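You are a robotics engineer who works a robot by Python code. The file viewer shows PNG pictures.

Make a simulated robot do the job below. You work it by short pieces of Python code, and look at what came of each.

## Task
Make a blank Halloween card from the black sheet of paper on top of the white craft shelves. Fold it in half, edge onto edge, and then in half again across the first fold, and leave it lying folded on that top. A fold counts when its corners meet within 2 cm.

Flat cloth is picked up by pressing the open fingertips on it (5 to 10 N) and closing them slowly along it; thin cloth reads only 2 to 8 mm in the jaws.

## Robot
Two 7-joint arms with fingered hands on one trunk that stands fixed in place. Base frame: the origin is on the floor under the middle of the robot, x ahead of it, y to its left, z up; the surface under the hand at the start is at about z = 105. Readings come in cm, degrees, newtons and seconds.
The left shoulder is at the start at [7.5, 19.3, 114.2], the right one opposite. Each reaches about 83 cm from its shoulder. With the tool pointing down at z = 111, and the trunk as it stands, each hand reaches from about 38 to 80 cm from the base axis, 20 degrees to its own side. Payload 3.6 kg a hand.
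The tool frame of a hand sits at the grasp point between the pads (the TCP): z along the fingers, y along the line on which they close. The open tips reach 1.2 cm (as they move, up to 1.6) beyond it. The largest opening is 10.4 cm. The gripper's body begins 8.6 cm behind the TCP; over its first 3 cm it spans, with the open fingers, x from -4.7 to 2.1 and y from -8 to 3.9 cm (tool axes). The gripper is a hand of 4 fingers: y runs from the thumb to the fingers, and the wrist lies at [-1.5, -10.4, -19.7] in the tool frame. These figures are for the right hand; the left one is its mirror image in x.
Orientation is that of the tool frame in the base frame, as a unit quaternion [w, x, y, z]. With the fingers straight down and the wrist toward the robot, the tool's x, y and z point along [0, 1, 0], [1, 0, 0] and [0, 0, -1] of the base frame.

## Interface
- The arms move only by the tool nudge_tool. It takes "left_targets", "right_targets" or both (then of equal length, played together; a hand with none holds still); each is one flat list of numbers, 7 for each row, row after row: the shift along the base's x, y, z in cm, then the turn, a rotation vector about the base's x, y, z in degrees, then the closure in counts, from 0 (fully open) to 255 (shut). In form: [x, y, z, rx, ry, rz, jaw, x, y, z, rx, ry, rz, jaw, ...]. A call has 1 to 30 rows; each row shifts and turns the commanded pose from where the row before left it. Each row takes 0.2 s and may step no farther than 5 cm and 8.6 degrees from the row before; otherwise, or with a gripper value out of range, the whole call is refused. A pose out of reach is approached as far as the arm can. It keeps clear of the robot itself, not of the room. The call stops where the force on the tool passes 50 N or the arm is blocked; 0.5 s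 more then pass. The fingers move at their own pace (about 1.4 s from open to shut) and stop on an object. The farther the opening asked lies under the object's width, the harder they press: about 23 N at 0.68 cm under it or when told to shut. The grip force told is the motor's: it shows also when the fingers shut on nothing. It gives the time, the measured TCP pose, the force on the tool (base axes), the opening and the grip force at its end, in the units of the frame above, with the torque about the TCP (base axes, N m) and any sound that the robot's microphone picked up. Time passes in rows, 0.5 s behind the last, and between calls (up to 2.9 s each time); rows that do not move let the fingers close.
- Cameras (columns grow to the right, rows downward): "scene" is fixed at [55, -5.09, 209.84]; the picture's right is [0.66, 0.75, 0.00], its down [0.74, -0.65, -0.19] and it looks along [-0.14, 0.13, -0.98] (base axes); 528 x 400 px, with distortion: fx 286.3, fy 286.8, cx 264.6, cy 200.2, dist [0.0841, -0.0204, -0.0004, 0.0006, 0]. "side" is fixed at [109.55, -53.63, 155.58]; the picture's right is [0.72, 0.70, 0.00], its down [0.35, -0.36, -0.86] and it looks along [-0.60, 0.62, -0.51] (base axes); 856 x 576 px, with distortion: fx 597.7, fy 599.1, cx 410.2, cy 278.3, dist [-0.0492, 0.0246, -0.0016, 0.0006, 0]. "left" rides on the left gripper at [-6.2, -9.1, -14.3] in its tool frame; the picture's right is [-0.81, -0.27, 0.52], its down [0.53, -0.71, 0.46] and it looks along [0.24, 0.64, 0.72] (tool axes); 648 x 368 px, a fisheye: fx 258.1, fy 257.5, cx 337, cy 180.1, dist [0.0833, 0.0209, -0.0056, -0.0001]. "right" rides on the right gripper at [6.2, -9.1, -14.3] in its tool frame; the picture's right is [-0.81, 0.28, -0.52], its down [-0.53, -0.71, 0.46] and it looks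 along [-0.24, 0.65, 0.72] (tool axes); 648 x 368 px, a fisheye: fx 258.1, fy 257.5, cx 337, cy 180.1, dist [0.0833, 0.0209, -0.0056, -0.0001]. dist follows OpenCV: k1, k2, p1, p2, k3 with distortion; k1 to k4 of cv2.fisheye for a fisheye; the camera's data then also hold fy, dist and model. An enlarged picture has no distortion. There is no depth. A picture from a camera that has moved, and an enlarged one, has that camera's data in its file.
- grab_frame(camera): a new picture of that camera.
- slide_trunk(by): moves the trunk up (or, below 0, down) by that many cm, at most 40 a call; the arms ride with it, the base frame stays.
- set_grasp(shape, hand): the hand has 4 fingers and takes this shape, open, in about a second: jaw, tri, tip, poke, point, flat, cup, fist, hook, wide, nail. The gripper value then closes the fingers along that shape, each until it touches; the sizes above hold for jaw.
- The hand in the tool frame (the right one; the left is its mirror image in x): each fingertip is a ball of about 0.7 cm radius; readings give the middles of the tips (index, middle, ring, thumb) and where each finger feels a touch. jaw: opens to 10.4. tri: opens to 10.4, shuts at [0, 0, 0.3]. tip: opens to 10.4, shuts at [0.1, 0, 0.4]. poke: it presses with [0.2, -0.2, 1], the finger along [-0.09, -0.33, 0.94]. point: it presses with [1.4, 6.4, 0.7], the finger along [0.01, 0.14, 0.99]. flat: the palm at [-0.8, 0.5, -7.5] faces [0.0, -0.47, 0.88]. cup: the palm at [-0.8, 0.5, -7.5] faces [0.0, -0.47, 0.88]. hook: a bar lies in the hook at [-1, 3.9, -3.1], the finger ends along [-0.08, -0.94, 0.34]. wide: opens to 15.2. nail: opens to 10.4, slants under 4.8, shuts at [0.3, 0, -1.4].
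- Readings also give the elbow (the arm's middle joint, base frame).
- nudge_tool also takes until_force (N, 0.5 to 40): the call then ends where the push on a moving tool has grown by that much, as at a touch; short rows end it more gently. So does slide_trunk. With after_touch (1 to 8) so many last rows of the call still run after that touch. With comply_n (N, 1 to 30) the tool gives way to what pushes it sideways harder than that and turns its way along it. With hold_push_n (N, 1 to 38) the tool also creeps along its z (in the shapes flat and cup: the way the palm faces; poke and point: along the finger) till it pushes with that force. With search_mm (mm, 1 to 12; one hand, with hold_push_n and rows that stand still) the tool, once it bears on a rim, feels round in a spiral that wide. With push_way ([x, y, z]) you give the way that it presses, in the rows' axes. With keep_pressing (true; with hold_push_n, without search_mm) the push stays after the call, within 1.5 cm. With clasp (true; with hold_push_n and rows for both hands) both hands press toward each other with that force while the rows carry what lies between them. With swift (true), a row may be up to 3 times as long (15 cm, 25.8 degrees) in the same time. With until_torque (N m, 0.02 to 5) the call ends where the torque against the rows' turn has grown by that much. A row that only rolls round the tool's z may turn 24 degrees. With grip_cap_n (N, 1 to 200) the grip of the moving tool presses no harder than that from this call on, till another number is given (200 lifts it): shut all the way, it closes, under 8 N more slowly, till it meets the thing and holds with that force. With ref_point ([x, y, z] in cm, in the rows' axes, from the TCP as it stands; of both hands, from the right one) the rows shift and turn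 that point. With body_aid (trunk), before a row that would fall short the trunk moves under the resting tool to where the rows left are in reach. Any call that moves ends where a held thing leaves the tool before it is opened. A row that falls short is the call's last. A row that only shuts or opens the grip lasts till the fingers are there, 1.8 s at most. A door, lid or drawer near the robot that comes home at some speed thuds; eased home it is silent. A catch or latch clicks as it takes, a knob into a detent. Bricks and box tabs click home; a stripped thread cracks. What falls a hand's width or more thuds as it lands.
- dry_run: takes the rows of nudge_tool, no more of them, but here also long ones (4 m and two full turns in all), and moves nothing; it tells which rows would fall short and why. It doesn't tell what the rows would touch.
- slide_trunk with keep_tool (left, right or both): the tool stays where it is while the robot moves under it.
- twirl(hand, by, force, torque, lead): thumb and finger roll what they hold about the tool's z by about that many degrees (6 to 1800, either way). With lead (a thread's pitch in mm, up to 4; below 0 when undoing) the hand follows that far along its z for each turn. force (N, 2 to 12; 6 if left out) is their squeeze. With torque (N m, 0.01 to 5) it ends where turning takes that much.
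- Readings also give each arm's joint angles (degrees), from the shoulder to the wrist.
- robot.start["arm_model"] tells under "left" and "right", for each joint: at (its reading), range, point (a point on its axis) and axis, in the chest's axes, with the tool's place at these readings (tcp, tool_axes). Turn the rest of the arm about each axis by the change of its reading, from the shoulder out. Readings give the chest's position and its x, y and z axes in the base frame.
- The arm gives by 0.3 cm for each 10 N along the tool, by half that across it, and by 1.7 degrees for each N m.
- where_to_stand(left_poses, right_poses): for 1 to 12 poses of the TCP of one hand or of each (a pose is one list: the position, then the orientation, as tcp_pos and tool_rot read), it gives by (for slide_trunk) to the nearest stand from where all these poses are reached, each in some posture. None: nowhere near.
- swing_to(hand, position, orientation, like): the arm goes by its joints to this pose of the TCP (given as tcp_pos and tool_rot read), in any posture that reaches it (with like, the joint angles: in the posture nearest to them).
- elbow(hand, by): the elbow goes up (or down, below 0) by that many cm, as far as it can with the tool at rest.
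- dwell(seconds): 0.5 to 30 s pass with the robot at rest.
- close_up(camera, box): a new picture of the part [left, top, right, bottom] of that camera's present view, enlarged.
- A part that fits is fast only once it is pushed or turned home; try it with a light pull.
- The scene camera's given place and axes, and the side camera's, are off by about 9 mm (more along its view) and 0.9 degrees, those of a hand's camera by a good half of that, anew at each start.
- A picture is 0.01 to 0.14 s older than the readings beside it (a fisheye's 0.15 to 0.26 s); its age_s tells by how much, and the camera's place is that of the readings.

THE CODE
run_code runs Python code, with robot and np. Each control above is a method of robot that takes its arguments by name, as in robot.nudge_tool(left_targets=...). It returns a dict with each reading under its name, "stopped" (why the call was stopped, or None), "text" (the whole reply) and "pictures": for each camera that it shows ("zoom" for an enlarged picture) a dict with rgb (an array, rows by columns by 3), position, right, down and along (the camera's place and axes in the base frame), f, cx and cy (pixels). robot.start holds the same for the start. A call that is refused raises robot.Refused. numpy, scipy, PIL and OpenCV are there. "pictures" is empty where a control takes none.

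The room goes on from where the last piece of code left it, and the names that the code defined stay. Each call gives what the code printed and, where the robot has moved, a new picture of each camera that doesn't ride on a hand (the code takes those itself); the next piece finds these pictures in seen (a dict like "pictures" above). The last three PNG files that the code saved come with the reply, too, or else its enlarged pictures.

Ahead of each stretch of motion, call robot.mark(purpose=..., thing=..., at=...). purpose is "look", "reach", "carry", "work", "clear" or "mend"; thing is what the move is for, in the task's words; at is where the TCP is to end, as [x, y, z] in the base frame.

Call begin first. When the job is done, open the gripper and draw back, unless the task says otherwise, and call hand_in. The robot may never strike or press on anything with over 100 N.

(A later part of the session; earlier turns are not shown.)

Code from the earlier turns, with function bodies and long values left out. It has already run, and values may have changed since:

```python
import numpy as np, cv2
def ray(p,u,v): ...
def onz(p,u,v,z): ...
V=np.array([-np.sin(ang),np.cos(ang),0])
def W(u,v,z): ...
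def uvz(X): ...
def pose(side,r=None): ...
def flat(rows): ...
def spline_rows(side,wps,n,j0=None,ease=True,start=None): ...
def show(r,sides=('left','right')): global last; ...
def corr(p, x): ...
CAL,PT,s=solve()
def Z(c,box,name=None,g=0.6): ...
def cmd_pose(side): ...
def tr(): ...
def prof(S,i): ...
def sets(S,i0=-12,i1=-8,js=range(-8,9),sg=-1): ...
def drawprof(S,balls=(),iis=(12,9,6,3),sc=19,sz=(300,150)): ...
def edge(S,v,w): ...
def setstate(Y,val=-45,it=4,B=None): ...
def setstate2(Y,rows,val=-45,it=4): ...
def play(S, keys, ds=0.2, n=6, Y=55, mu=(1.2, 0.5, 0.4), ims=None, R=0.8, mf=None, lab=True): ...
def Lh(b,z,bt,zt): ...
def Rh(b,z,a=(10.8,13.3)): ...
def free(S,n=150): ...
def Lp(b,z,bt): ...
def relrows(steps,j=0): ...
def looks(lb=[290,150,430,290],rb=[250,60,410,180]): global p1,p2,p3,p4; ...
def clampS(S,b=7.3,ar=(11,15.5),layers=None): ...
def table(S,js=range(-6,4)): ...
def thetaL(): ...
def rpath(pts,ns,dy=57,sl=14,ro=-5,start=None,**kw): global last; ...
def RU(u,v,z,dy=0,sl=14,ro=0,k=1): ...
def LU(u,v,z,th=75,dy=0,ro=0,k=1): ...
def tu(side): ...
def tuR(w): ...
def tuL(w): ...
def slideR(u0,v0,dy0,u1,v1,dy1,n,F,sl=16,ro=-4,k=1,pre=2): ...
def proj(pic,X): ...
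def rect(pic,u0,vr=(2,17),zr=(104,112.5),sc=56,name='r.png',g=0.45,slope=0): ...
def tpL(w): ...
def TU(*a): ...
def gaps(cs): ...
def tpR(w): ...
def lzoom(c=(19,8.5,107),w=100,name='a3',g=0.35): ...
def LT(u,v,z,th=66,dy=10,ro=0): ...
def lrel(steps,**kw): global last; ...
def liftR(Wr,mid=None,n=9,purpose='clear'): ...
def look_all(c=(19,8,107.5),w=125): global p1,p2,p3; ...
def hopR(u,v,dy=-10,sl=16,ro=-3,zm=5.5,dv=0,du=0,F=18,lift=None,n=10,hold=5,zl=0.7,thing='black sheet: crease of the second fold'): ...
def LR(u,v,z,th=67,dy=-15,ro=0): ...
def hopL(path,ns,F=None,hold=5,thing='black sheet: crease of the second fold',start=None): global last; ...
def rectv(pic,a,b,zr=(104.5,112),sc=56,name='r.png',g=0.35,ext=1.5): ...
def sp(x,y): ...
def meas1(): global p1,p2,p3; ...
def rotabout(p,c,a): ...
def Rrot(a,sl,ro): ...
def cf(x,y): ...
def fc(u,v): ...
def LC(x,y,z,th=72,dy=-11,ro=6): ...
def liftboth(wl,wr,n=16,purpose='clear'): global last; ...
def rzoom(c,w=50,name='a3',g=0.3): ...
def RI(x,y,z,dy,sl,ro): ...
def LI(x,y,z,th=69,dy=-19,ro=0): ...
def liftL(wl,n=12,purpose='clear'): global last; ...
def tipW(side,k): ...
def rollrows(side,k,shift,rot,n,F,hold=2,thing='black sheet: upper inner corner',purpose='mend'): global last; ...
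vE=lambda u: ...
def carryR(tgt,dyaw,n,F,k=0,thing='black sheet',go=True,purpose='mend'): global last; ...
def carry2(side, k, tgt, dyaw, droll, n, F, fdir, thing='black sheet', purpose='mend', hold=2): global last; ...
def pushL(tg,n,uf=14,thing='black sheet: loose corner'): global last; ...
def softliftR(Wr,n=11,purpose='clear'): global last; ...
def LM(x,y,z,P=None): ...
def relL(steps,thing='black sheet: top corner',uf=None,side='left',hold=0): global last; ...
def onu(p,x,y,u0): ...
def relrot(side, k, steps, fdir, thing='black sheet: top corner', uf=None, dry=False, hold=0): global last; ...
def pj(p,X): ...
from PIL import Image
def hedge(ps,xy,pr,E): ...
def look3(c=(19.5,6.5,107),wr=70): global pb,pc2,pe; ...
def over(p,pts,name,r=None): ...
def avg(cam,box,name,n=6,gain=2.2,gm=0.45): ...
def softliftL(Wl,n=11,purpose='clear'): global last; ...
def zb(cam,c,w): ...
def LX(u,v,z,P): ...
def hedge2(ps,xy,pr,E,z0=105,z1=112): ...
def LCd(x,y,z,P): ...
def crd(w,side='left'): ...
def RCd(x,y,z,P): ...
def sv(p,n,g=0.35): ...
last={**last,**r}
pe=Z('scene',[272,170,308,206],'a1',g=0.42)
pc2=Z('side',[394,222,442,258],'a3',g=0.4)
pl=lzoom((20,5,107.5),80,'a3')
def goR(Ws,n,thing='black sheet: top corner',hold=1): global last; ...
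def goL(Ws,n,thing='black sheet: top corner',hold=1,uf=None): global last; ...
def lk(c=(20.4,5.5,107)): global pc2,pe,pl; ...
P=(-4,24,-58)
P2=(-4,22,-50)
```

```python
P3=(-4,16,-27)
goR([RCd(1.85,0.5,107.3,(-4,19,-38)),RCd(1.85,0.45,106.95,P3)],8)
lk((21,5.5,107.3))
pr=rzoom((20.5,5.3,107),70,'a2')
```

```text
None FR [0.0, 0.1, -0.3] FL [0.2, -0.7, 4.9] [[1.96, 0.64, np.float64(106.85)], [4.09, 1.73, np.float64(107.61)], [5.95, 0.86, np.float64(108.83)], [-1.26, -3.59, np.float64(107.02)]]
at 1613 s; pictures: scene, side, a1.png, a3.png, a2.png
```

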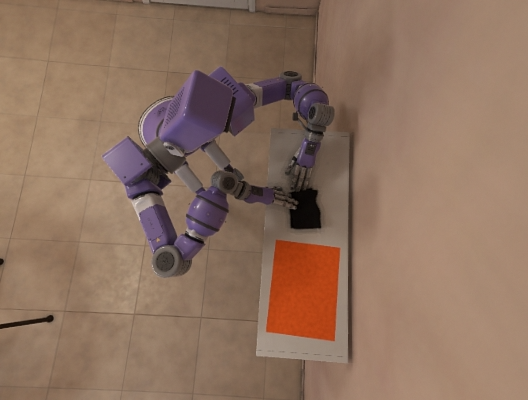

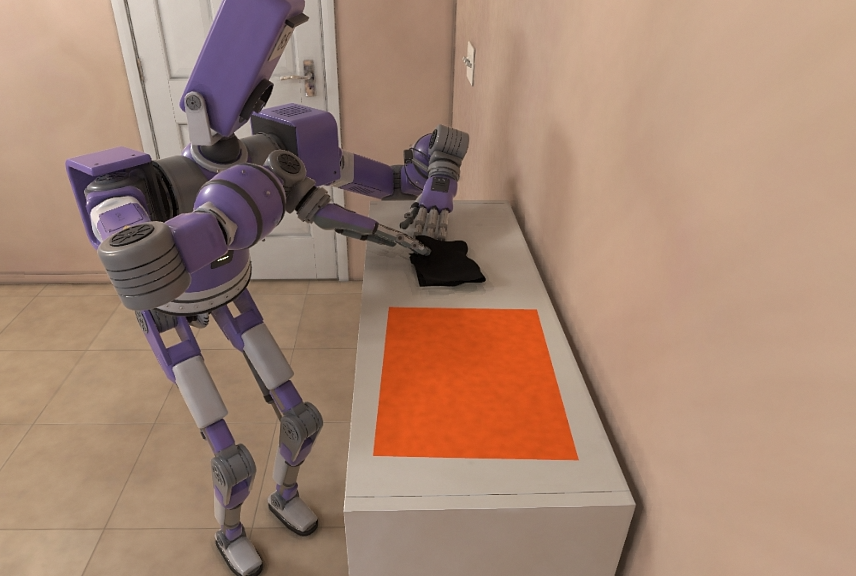

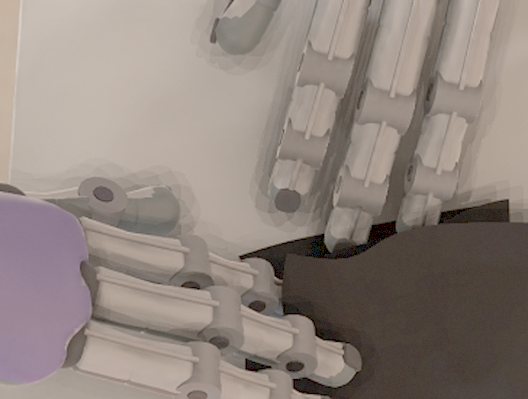

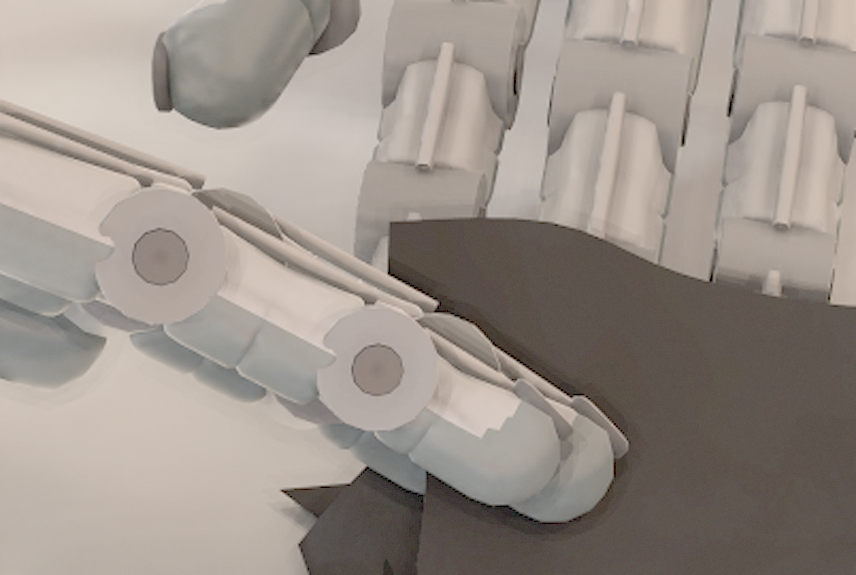

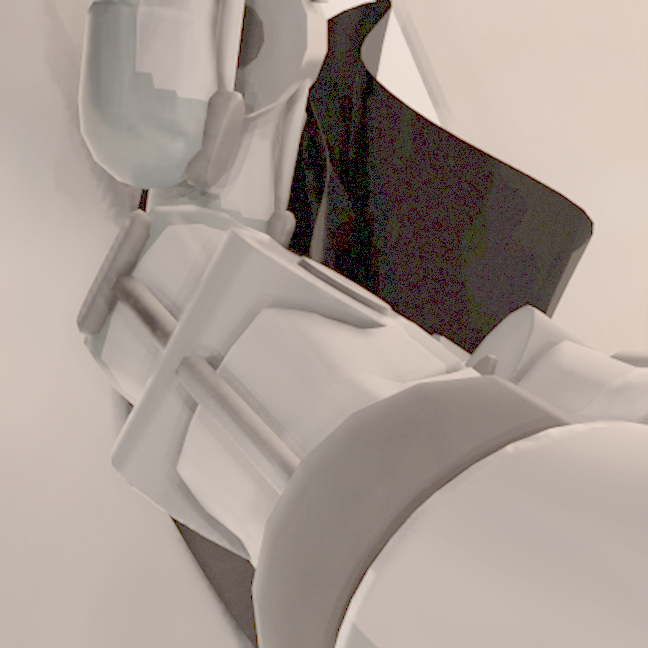

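```python
print('D',TU((pe,286,253),(pc2,389,222)), 'crest',TU((pe,335,262),(pc2,520,220)))
Image.fromarray((255*(pl['rgb']/255.)**0.3).astype(np.uint8)).save('a2.png')
pe3=avg('scene',[284,186,304,206],'a1',n=3,gain=1.8)
print([uvz(tipW('right',k)).round(2).tolist() for k in range(3)])
```

```text
D (array([ 20.7 ,   5.25, 109.17]), array([0.03, 0.03])) crest (array([ 20.97,   6.79, 109.29]), array([0.04, 0.04]))
[[21.76, 5.86, 106.85], [23.81, 7.1, 107.61], [25.72, 6.36, 108.83]]
at 1613 s; pictures: a2.png, a1.png
```

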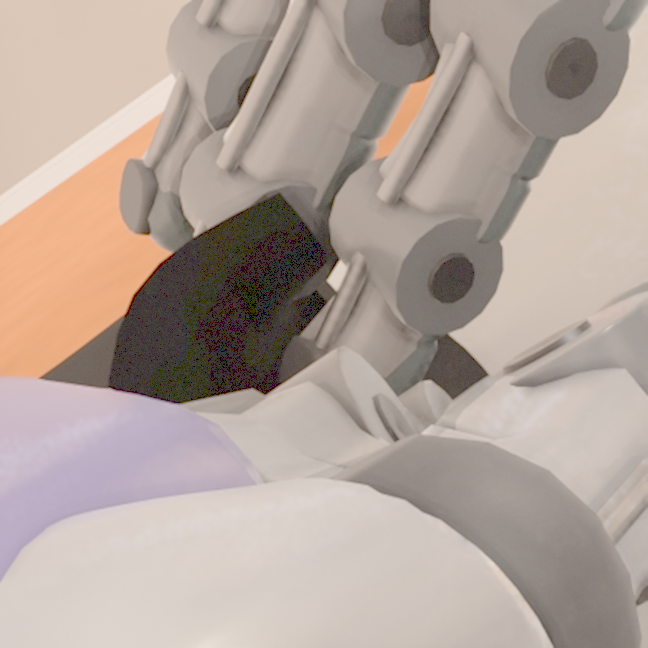

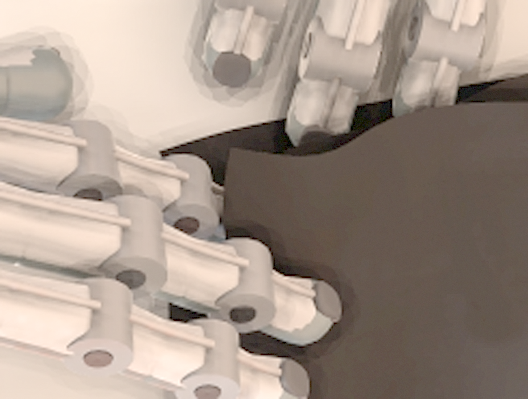

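```python
P4=(-4,16,-33)
goR([RCd(2.0,0.5,106.95,(-4,16,-30)),RCd(2.1,0.55,106.95,P4)],4)
PL=(81,-29,-12)
m=uvz(tipW('right',0))+np.array([0,-0.15,0]);print('mandrel',m.round(2))
def LR(u,v,z,P=PL): return LU(u-0.15,v+0.2,z-105,*P,1)
print(tuL(LR(m[0]-1.5,m[1]+0.1,106.4)))
dz=pose('left')[0][2]-cmd_pose('left')[0][2]
relL([(0,0,max(dz,0)+0.35,3)],thing='black sheet: lower margin')
goL([LR(18.2,7.5,106.4,(76,-11,0)),LR(17.6,7.0,108.3,(78,-18,-8)),LR(18.6,6.2,110.2,(80,-26,-12)),LR(m[0]-1.75,m[1]+0.1,110.1)],14)
lk((21,5.5,108))
pr=rzoom((20.5,5.3,108),70,'a2')
```

```text
None FR [0.1, 0.0, 0.9] FL [-0.5, 0.7, 6.0] [[2.36, 0.62, np.float64(106.89)], [4.36, 1.8, np.float64(107.84)], [6.12, 1.01, np.float64(109.25)], [-0.72, -3.72, np.float64(106.83)]]
mandrel [ 22.16   5.72 106.89]
[[18.4, 4.5, 106.5], [20.5, 6.0, 106.4], [20.7, 8.2, 107.2], [13.3, 3.7, 108.0]]
None FL [-0.8, 0.2, 0.1] FR [0.8, -0.6, 1.1] [[17.803648343642287, 5.7242495059747664, 106.59570225469164], [18.960320103304895, 7.631222271947407, 105.82358483471096], [18.75105656002508, 9.903437735429177, 106.32092340848972]]
None FL [-0.5, -0.1, -0.2] FR [0.0, 0.0, -0.4] [[-1.53, -0.35, np.float64(110.29)], [0.44, 0.95, np.float64(110.33)], [0.95, 3.16, np.float64(111.11)], [-6.8, -0.77, np.float64(111.71)]]
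at 1620 s; pictures: scene, side, a1.png, a3.png, a2.png
```

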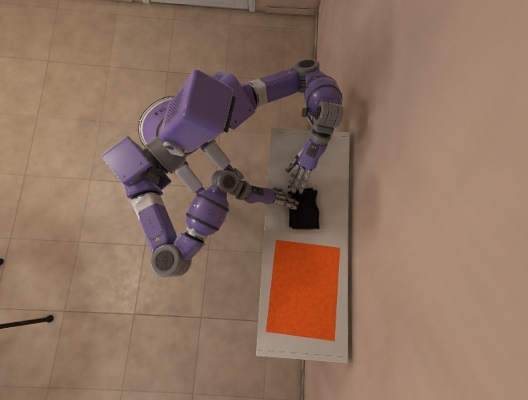

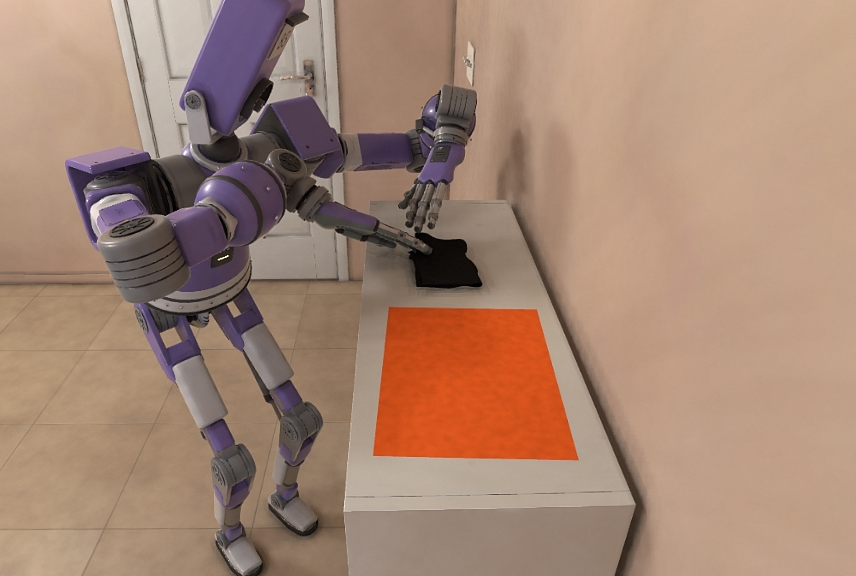

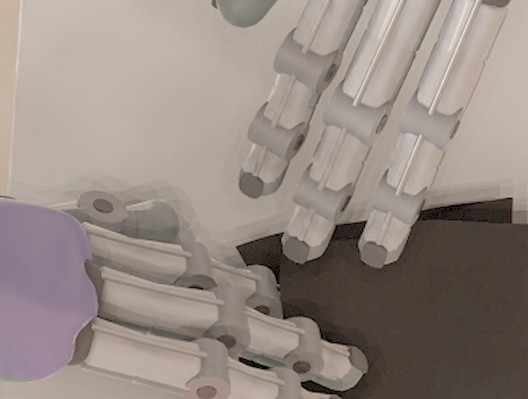

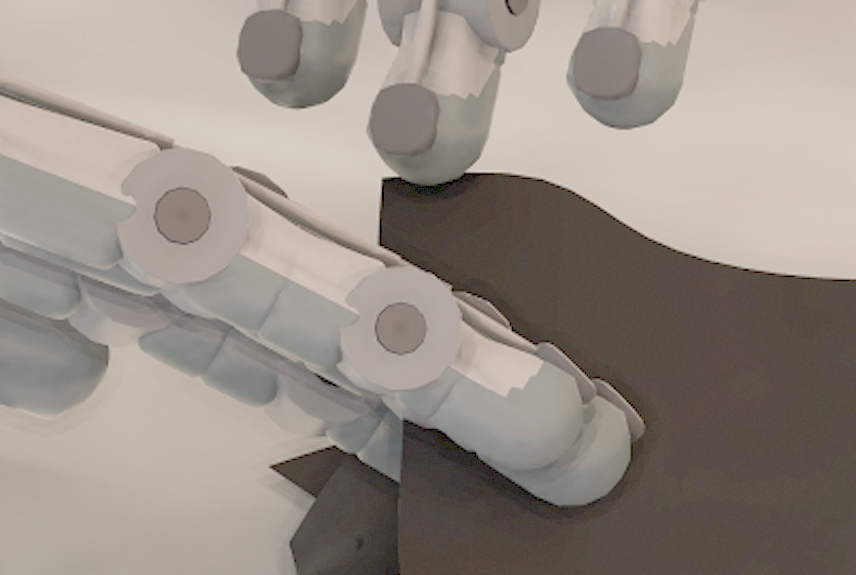

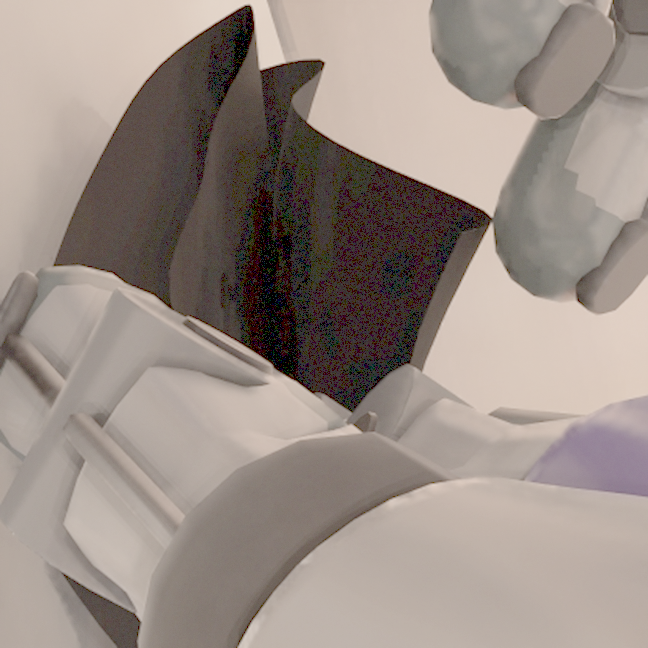

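```python
print('D',TU((pc2,384,179),(pr,460,232)),TU((pc2,384,179),(pr,490,220)))
goL([LR(20.45,5.85,109.4),LR(20.55,5.85,108.5)],6,uf=3)
lk((21,5.5,108))
pr=rzoom((20.5,5.3,107.5),70,'a2')
```

```text
D (array([ 19.96,   5.23, 109.48]), array([0.09, 0.09])) (array([ 20.01,   5.24, 109.64]), array([0.22, 0.22]))
None FL [0.3, 0.0, -0.3] FR [-0.2, -0.1, -0.1] [[-1.33, -0.43, np.float64(108.73)], [0.65, 0.9, np.float64(108.75)], [1.16, 3.08, np.float64(109.52)], [-6.6, -0.82, np.float64(110.15)]]
at 1622 s; pictures: scene, side, a1.png, a3.png, a2.png
```

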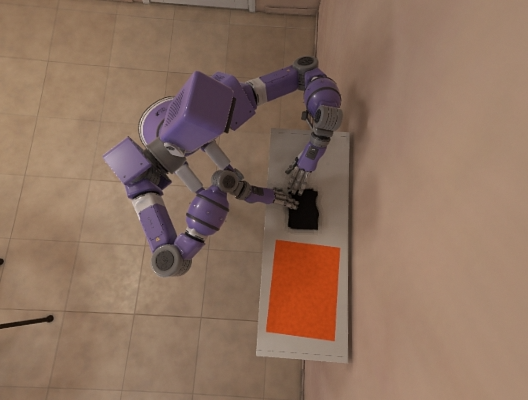

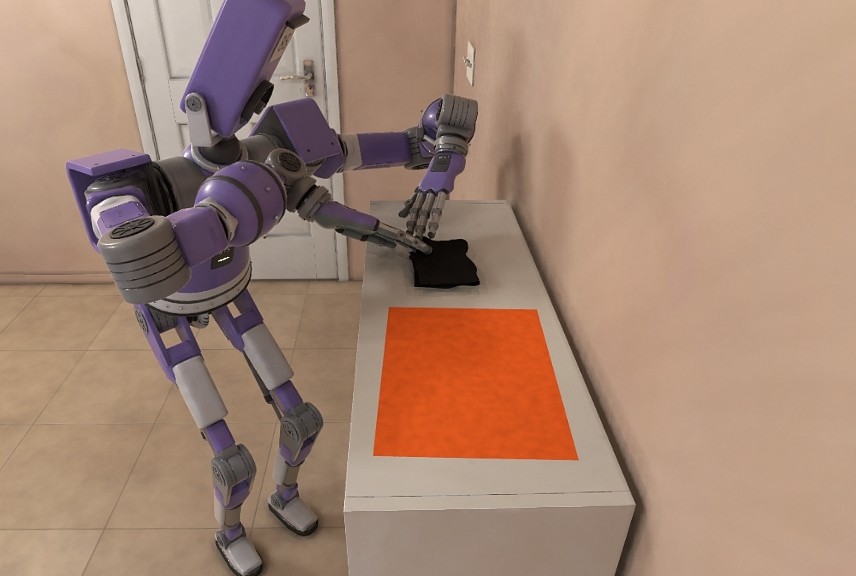

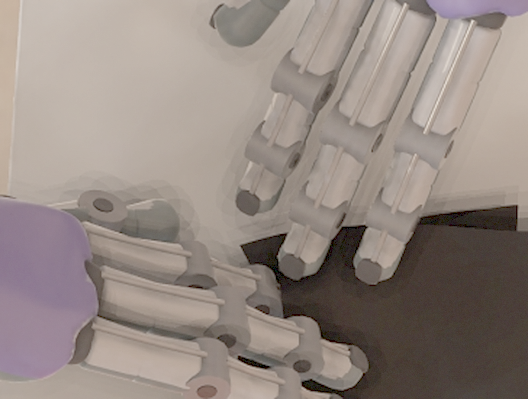

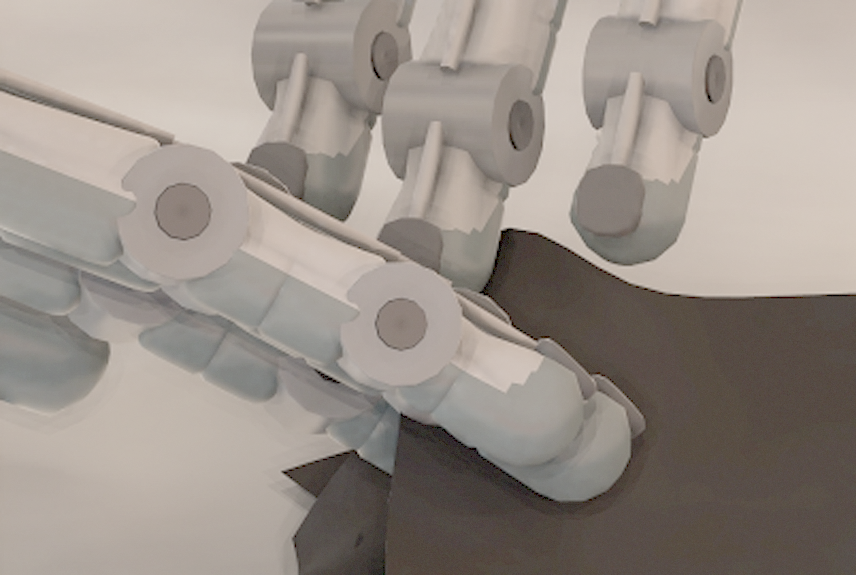

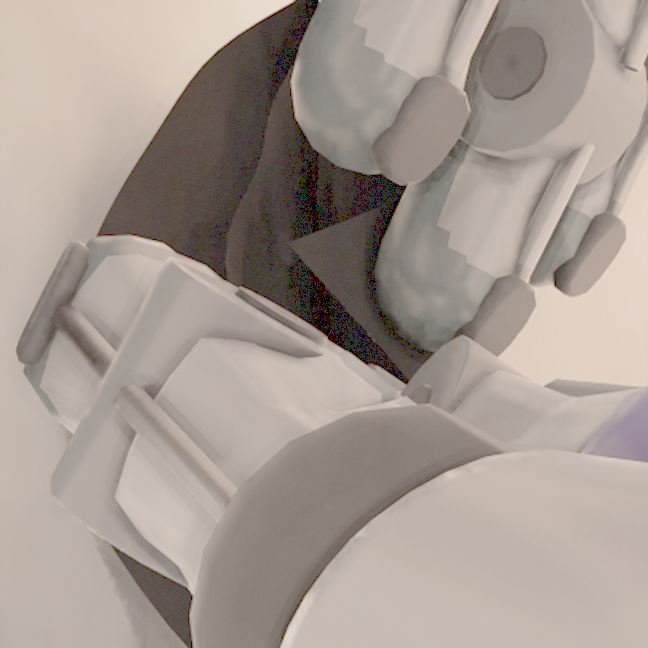

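```python
o,d=ray(pr,290,243)
for vv in (4.8,5.0,5.2):
    t=(vv-uvz(o)[1])/(d@V);print(uvz(o+d*t).round(2))
o,d=ray(pr,400,370)
for vv in (4.8,5.0,5.2):
    t=(vv-uvz(o)[1])/(d@V);print('edge',uvz(o+d*t).round(2))
pe3=avg('scene',[284,186,304,206],'a1',n=3,gain=2.2)
pl=lzoom((20.5,5.5,107.3),50,'a2')
print(tu('left'),tu('right'))
for k in range(2): print(pj(pr,tipW('left',k)),pj(pr,tipW('right',k)))
```

```text
[ 19.48   4.8  107.67]
[ 19.52   5.   107.63]
[ 19.56   5.2  107.59]
edge [ 20.89   4.8  108.26]
edge [ 20.94   5.   108.23]
edge [ 20.99   5.2  108.19]
[[18.6, 4.6, 108.7], [20.4, 6.0, 108.7], [20.8, 8.2, 109.5], [13.3, 3.8, 110.1]] [[22.2, 5.9, 106.9], [24.1, 7.2, 107.9], [25.9, 6.6, 109.3], [19.4, 1.4, 106.9]]
[368. 100.] [320. 500.]
[448. 269.] [474. 595.]
at 1622 s; pictures: a1.png, a2.png
```

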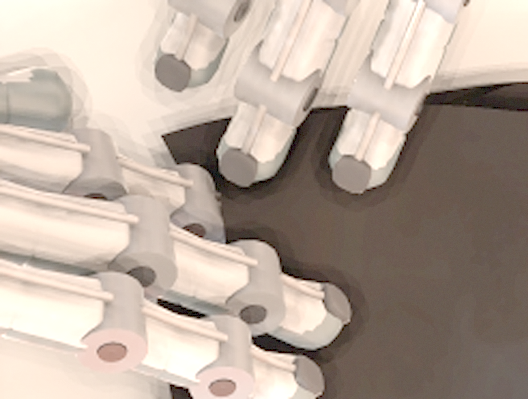

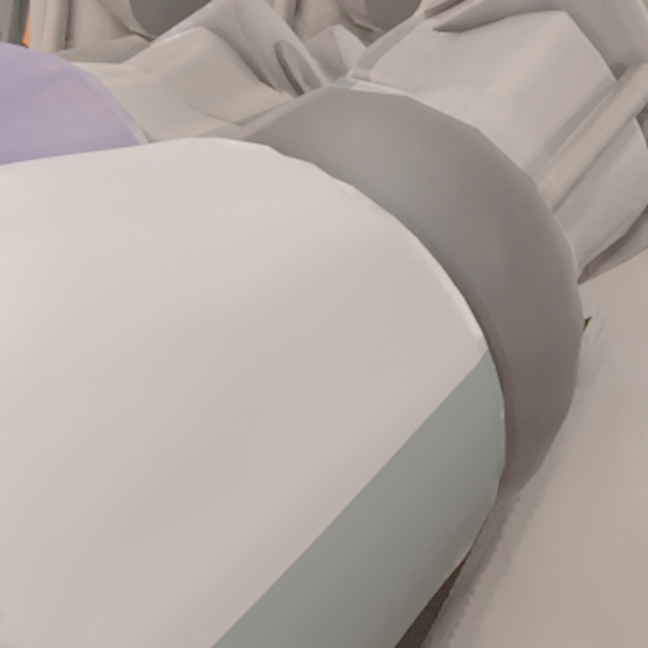

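```python
goL([LR(20.6,5.85,107.7),LR(20.65,5.85,106.95)],7,uf=3,hold=2)
lk((21,5.5,107.3))
pr=rzoom((20.5,5.6,106.9),70,'a2')
```

```text
None FL [0.2, -0.1, 0.8] FR [0.7, 0.3, -0.8] [[-1.25, -0.5, np.float64(107.19)], [0.7, 0.95, np.float64(107.21)], [1.2, 3.04, np.float64(108.01)], [-6.52, -0.95, np.float64(108.59)]]
at 1624 s; pictures: scene, side, a1.png, a3.png, a2.png
```

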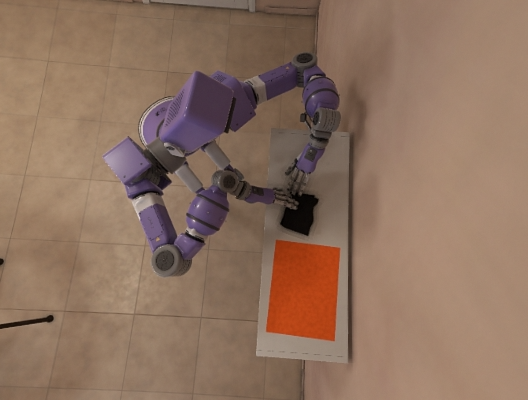

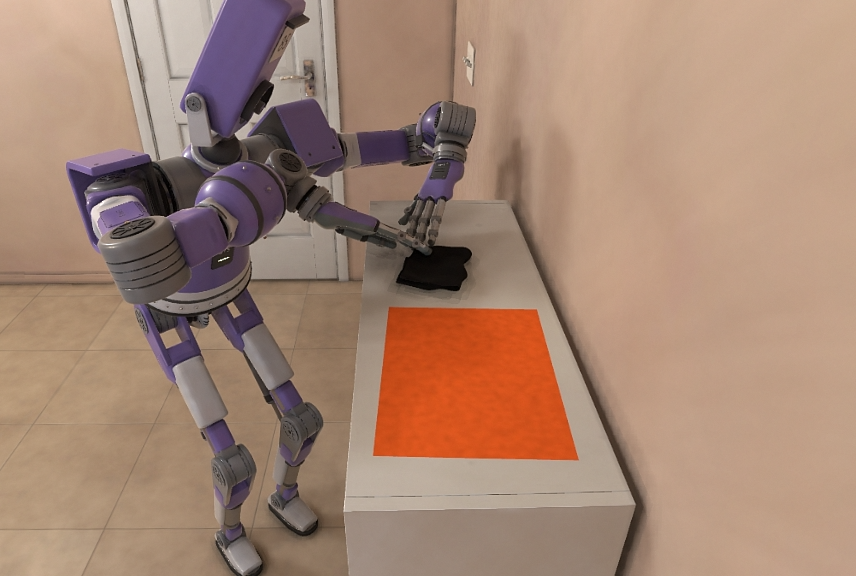

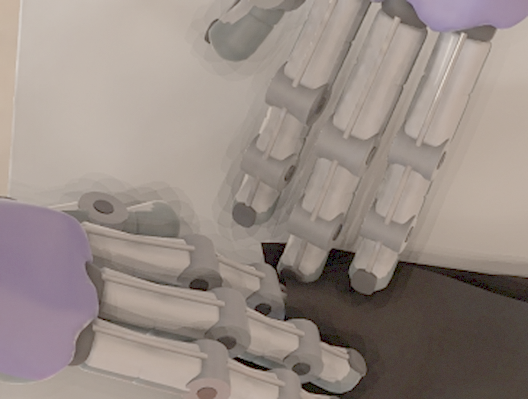

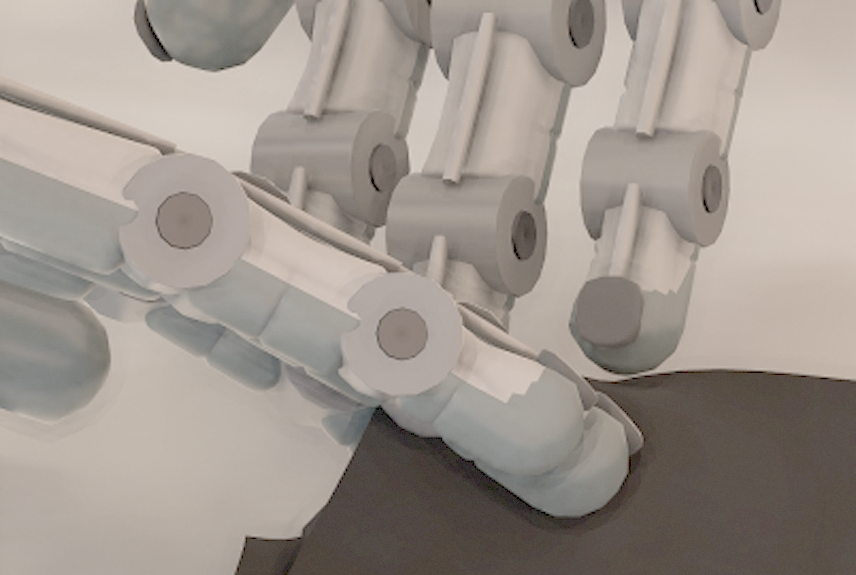

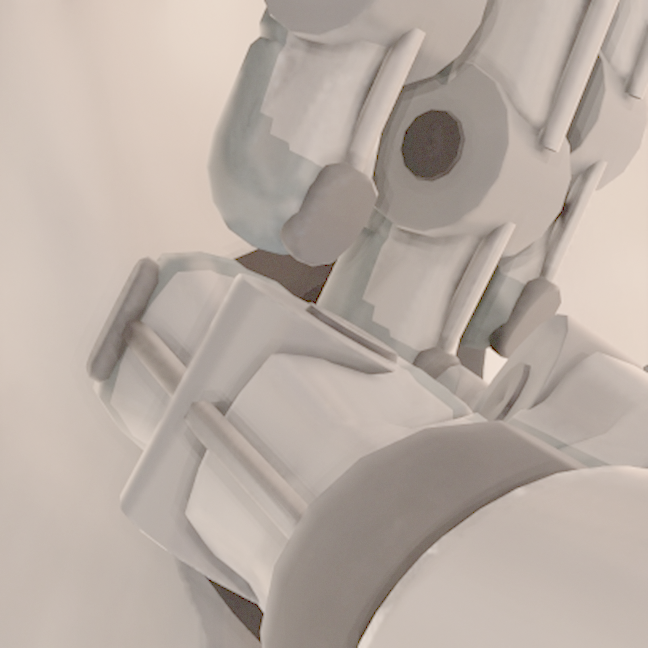

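```python
pw=Z('scene',[262,170,334,242],'a1',g=0.5)
ps=Z('side',[385,215,485,295],'a2',g=0.42)
pe3=avg('scene',[284,186,304,206],'a3',n=3,gain=2.2)
```

```text
at 1624 s; pictures: a1.png, a2.png, a3.png
```

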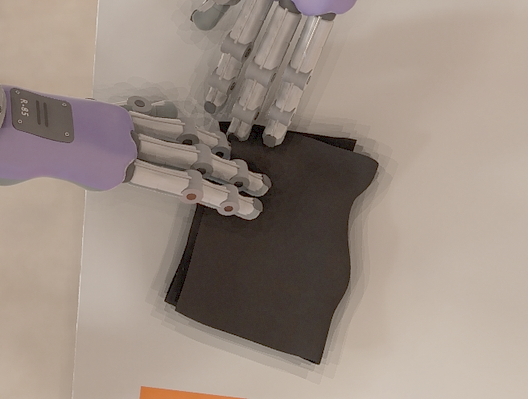

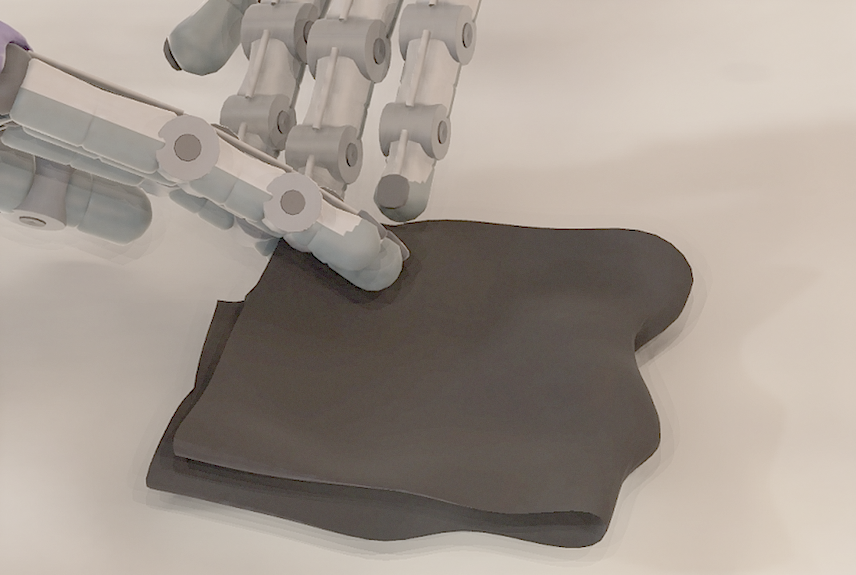

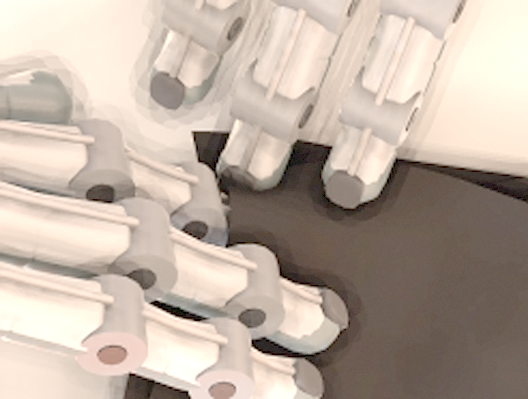

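```python
goL([LR(20.1,5.9,107.2),LR(19.2,6.2,108.2),LR(18.2,6.9,109.3)],8)
lk((21,5.5,107.3))
pr=rzoom((20.8,5.6,107.2),60,'a2')
```

```text
None FL [0.2, 0.3, 0.2] FR [0.1, 0.9, 0.4] [[-3.51, 0.78, np.float64(109.37)], [-1.83, 2.43, np.float64(108.72)], [-1.03, 4.29, np.float64(110.19)], [-8.78, 0.37, np.float64(110.78)]]
at 1626 s; pictures: scene, side, a1.png, a3.png, a2.png
```

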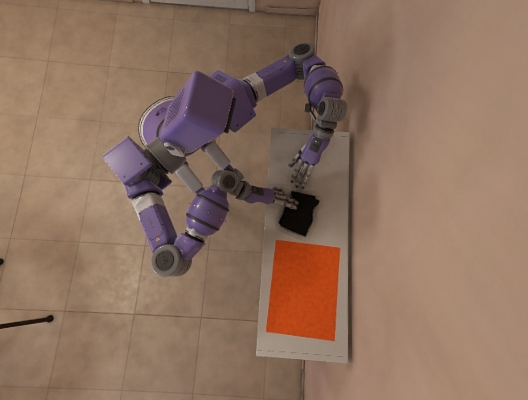

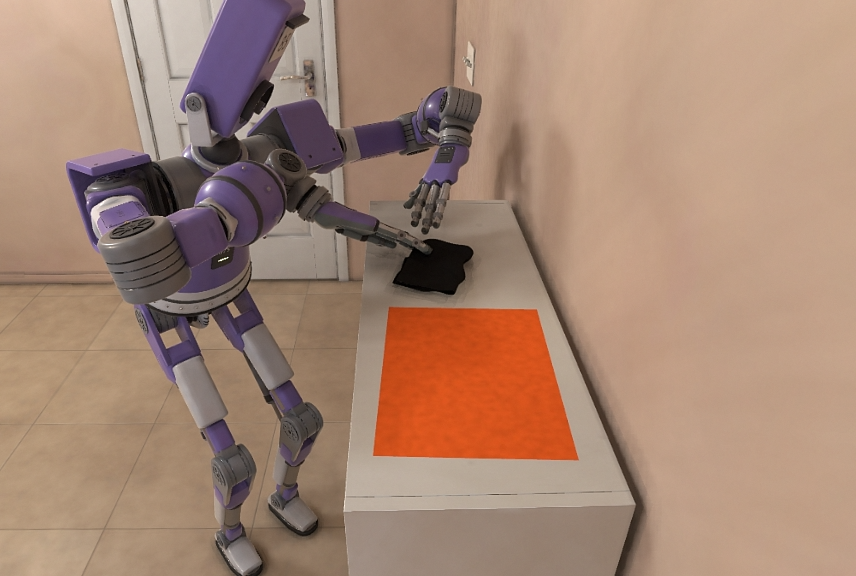

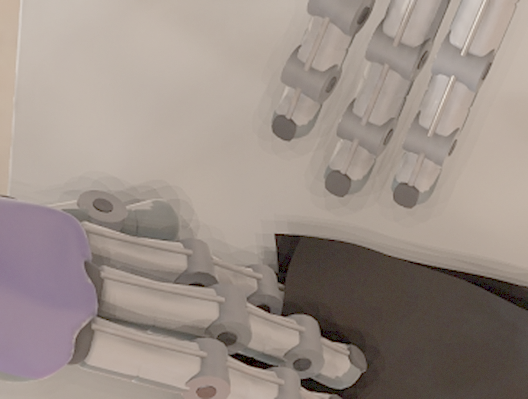

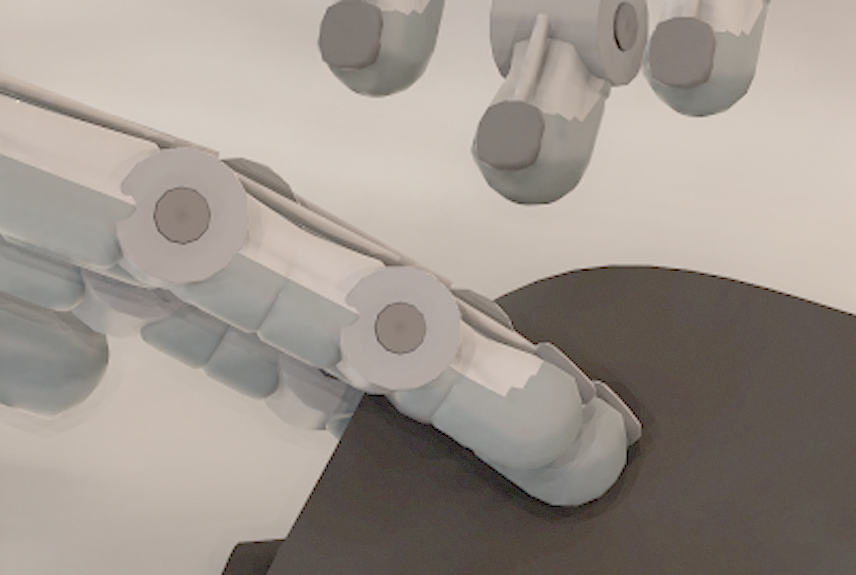

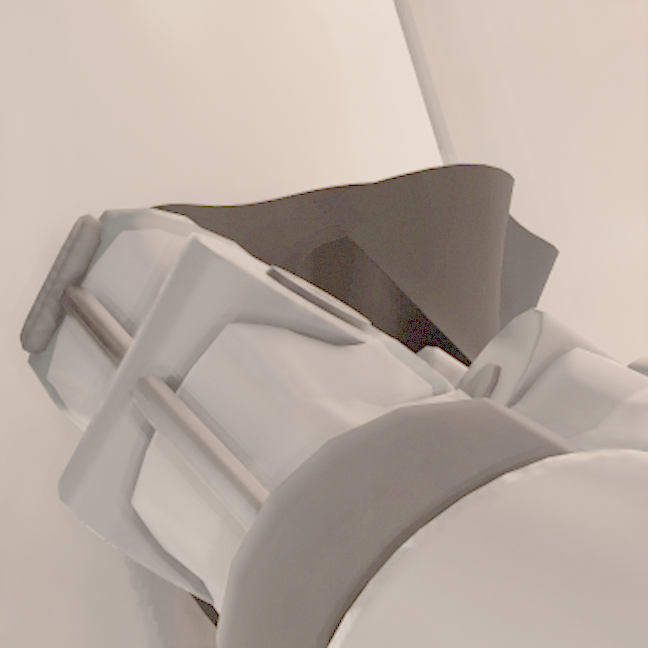

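```python
pe3=avg('scene',[286,186,302,202],'a1',n=5,gain=2.6)
f=robot.grab_frame(camera='right')['pictures']['right'];f=corr(f,CAL['right'])
d=W(20.3,5.8,107.2)-np.array(f['position']);x,y,z=d@np.array(f['right']),d@np.array(f['down']),d@np.array(f['along'])
rr=np.hypot(x,y);th=np.arctan2(rr,z);td=th*(1+0.0833*th**2+0.0209*th**4);u0,v0=337+258.1*td*x/rr,180.1+257.5*td*y/rr
pr=avg('right',[int(u0-22),int(v0-22),int(u0+22),int(v0+22)],'a2',n=5,gain=5,gm=0.6)
pl=lzoom((20.5,5.8,107),70,'a3')
```

```text
at 1626 s; pictures: a1.png, a2.png, a3.png
```

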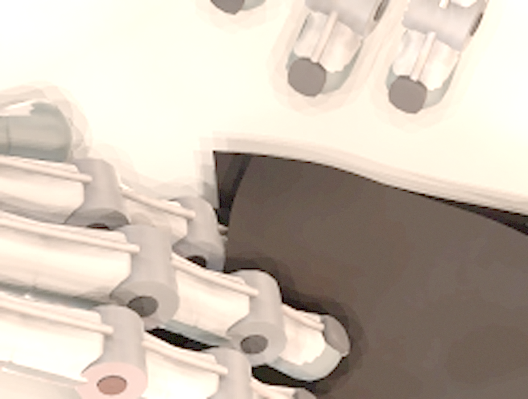

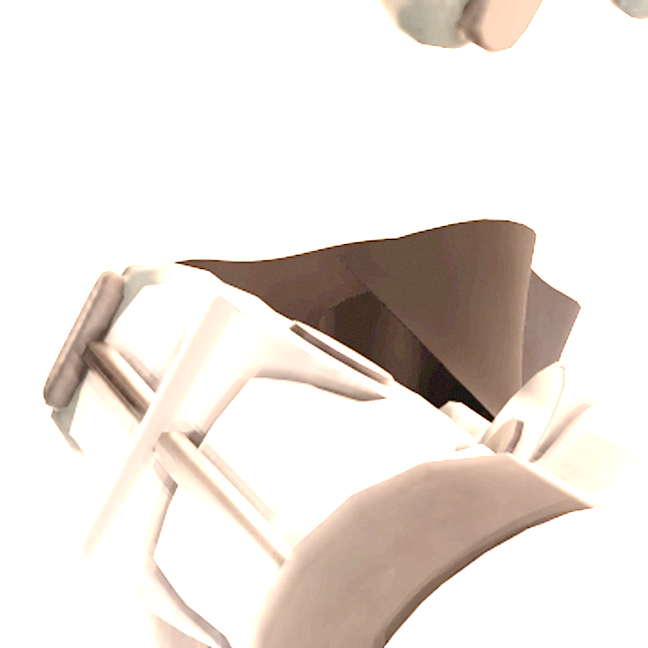

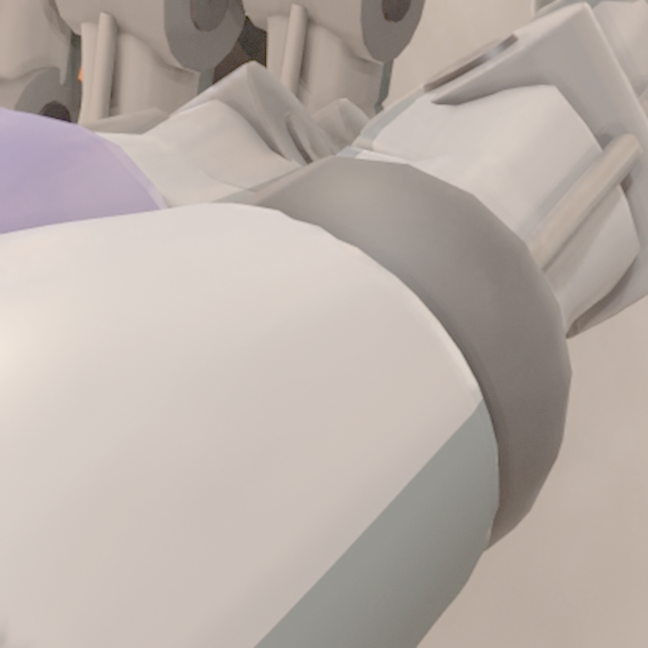

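```python
print('D',TU((pe3,254,154),(pr,337,255)))
E=np.array([(337,255),(368,291),(430,355),(492,415)],float)
for xy in [(243,180),(233,205),(228,235)]: print(hedge2(pe3,xy,pr,E,105,110))
E=np.array([(337,255),(400,238),(440,228),(490,219),(520,223),(535,233),(533,268)],float)
for xy in [(280,158),(320,165),(360,176),(400,189),(440,201)]: print('left',hedge2(pe3,xy,pr,E,105,110))
print('Bcorner',uvz(onz(pe3,213,150,105.5)).round(2))
pw=Z('scene',[262,170,334,242],'a1',g=0.5)
print(tu('left'),tu('right'))
```

```text
D (array([ 19.74,   5.93, 107.46]), array([0.01, 0.01]))
(array([ 20.39,   5.66, 107.82]), np.float64(0.7))
(array([ 21.04,   5.42, 108.22]), np.float64(0.1))
(array([ 21.73,   5.31, 108.32]), np.float64(52.6))
left (array([ 19.9 ,   6.46, 107.9 ]), np.float64(0.0))
left (array([ 20.12,   7.3 , 108.3 ]), np.float64(0.0))
left (array([ 20.25,   8.22, 107.88]), np.float64(0.0))
left (array([ 20.37,   9.18, 107.16]), np.float64(0.0))
left (array([ 20.51,  10.12, 106.68]), np.float64(0.2))
Bcorner [ 19.23   5.19 105.5 ]
[[16.3, 5.6, 109.4], [17.9, 7.4, 108.7], [18.5, 9.3, 110.2], [11.1, 4.8, 110.8]] [[21.9, 5.8, 107.2], [23.9, 7.1, 108.0], [25.8, 6.5, 109.4], [19.3, 1.3, 107.0]]
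at 1626 s; pictures: a1.png
```

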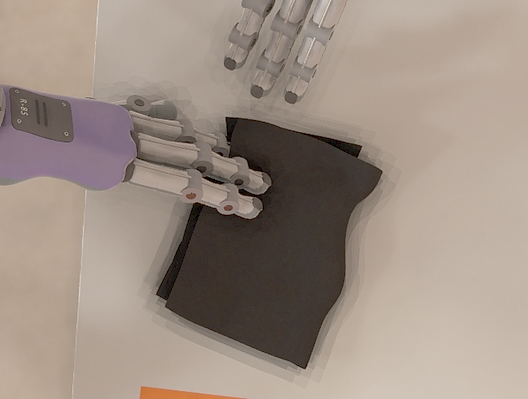

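```python
PP=(80,-15,-9)
Wp=LR(23.3,12.0,106.4,PP);print(tuL(Wp),'wrist',uvz(Wp[0]+Wp[1]@np.array([1.5,-10.4,-19.7])))
ok=hopL([LR(20.3,9.5,109.7,(80,-22,-11)),LR(23.0,11.8,108.6,PP),Wp],[4,4,4],F=5,hold=6,thing='black sheet: hold the card') if False else None
```

```text
[[21.5, 10.2, 106.5], [23.1, 12.2, 106.4], [22.7, 14.4, 107.1], [16.6, 8.4, 107.7]] wrist [  0.31  16.48 121.14]
at 1626 s; pictures: none, as the robot has not moved
```

```python
ok=goL([LR(20.3,9.6,109.7,(80,-22,-11)),LR(22.9,11.7,108.6,PP),LR(23.3,12.0,106.2,PP)],12,thing='black sheet: hold the card',hold=0)
if ok:
    r=robot.nudge_tool(left_targets=[0]*7*6,hold_push_n=5,push_way=[0,0,-1],keep_pressing=True);last={**last,**r};show(r,('left',))
pe=Z('scene',[272,172,312,212],'a1',g=0.42)
pr=rzoom((20.8,5.6,107.2),60,'a2')
pc2=Z('side',[390,222,450,266],'a3',g=0.4)
```

```text
None FL [-0.1, 0.2, 0.8] FR [0.7, 0.3, -0.6] [[2.05, 4.86, np.float64(106.43)], [3.48, 6.82, np.float64(105.94)], [3.59, 8.9, np.float64(107.1)], [-3.05, 3.29, np.float64(107.63)]]
t 1630.9 stopped None
left tcp uvz [ 12.92  14.3  102.28] F [1.4, -0.2, 4.4] T [-0.25, -0.14, -0.01] gap 0.0 grip 0.1 q [61.1, 79.6, -13.0, 118.4, 103.9, -66.8, -29.4] elbow [-25.97   9.14 110.37]
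   tips [[21.4, 10.28, 105.74], [23.03, 12.09, 105.9], [22.71, 14.36, 106.52], [16.45, 8.32, 107.03]]
  | left_mean force: [0.11, -0.17, 1.69]
  | left_still pressing with: 5
  | right_mean force: [0.35, 0.29, -0.23]
  | left joints allow a turn about the tool's z of: [170.0, -100.0]
  | chest position: [5.75, -0.02, 115.21]
at 1632 s; pictures: scene, side, a1.png, a2.png, a3.png
```

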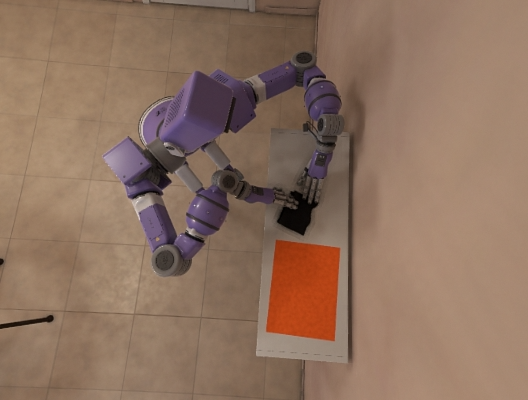

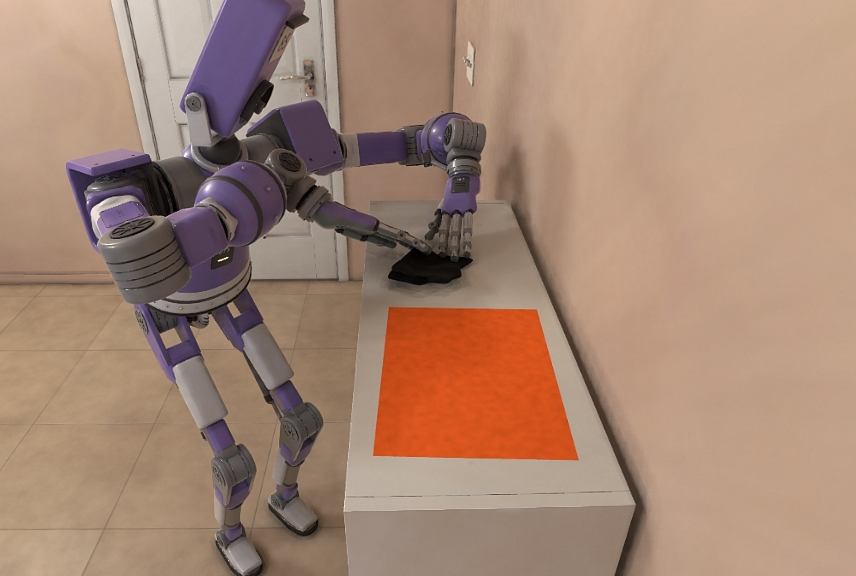

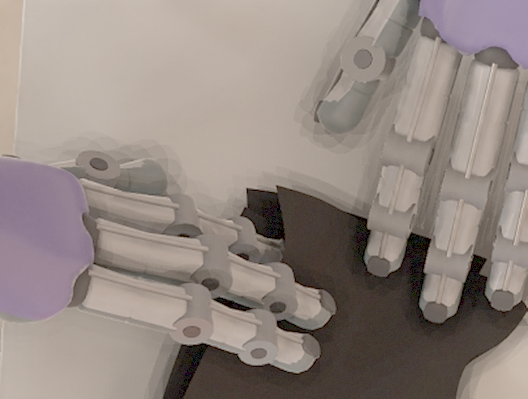

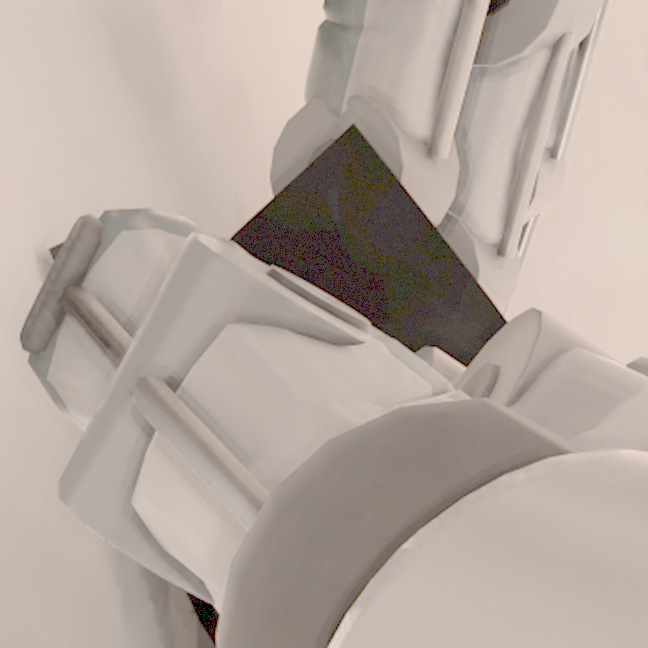

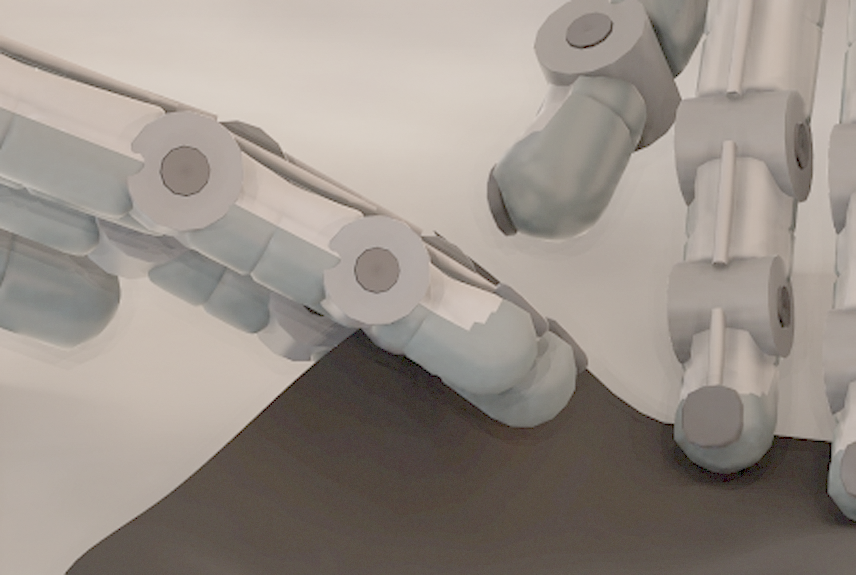

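```python
def RR(u,v,z,P): return RU(u,v+0.15,z-105,*P,0)
goR([RR(21.85,4.9,106.95,(-4,17,-40)),RR(21.6,3.6,107.2,(-4,18,-42)),RR(22.0,2.0,109.0,(-3,18,-34)),RU(28,-0.5,9,0,16,-3)],16,thing='black sheet')
pe=Z('scene',[272,172,312,212],'a1',g=0.42)
pr=rzoom((20.3,5.6,106.6),60,'a2')
pc2=Z('side',[385,215,485,295],'a3',g=0.4)
```

```text
None FR [0.7, -0.9, -0.2] FL [-0.3, 0.9, 5.8] [[5.32, -7.12, np.float64(114.31)], [7.64, -6.13, np.float64(114.11)], [9.81, -7.13, np.float64(114.47)], [2.23, -11.2, np.float64(115.45)]]
at 1636 s; pictures: scene, side, a1.png, a2.png, a3.png
```

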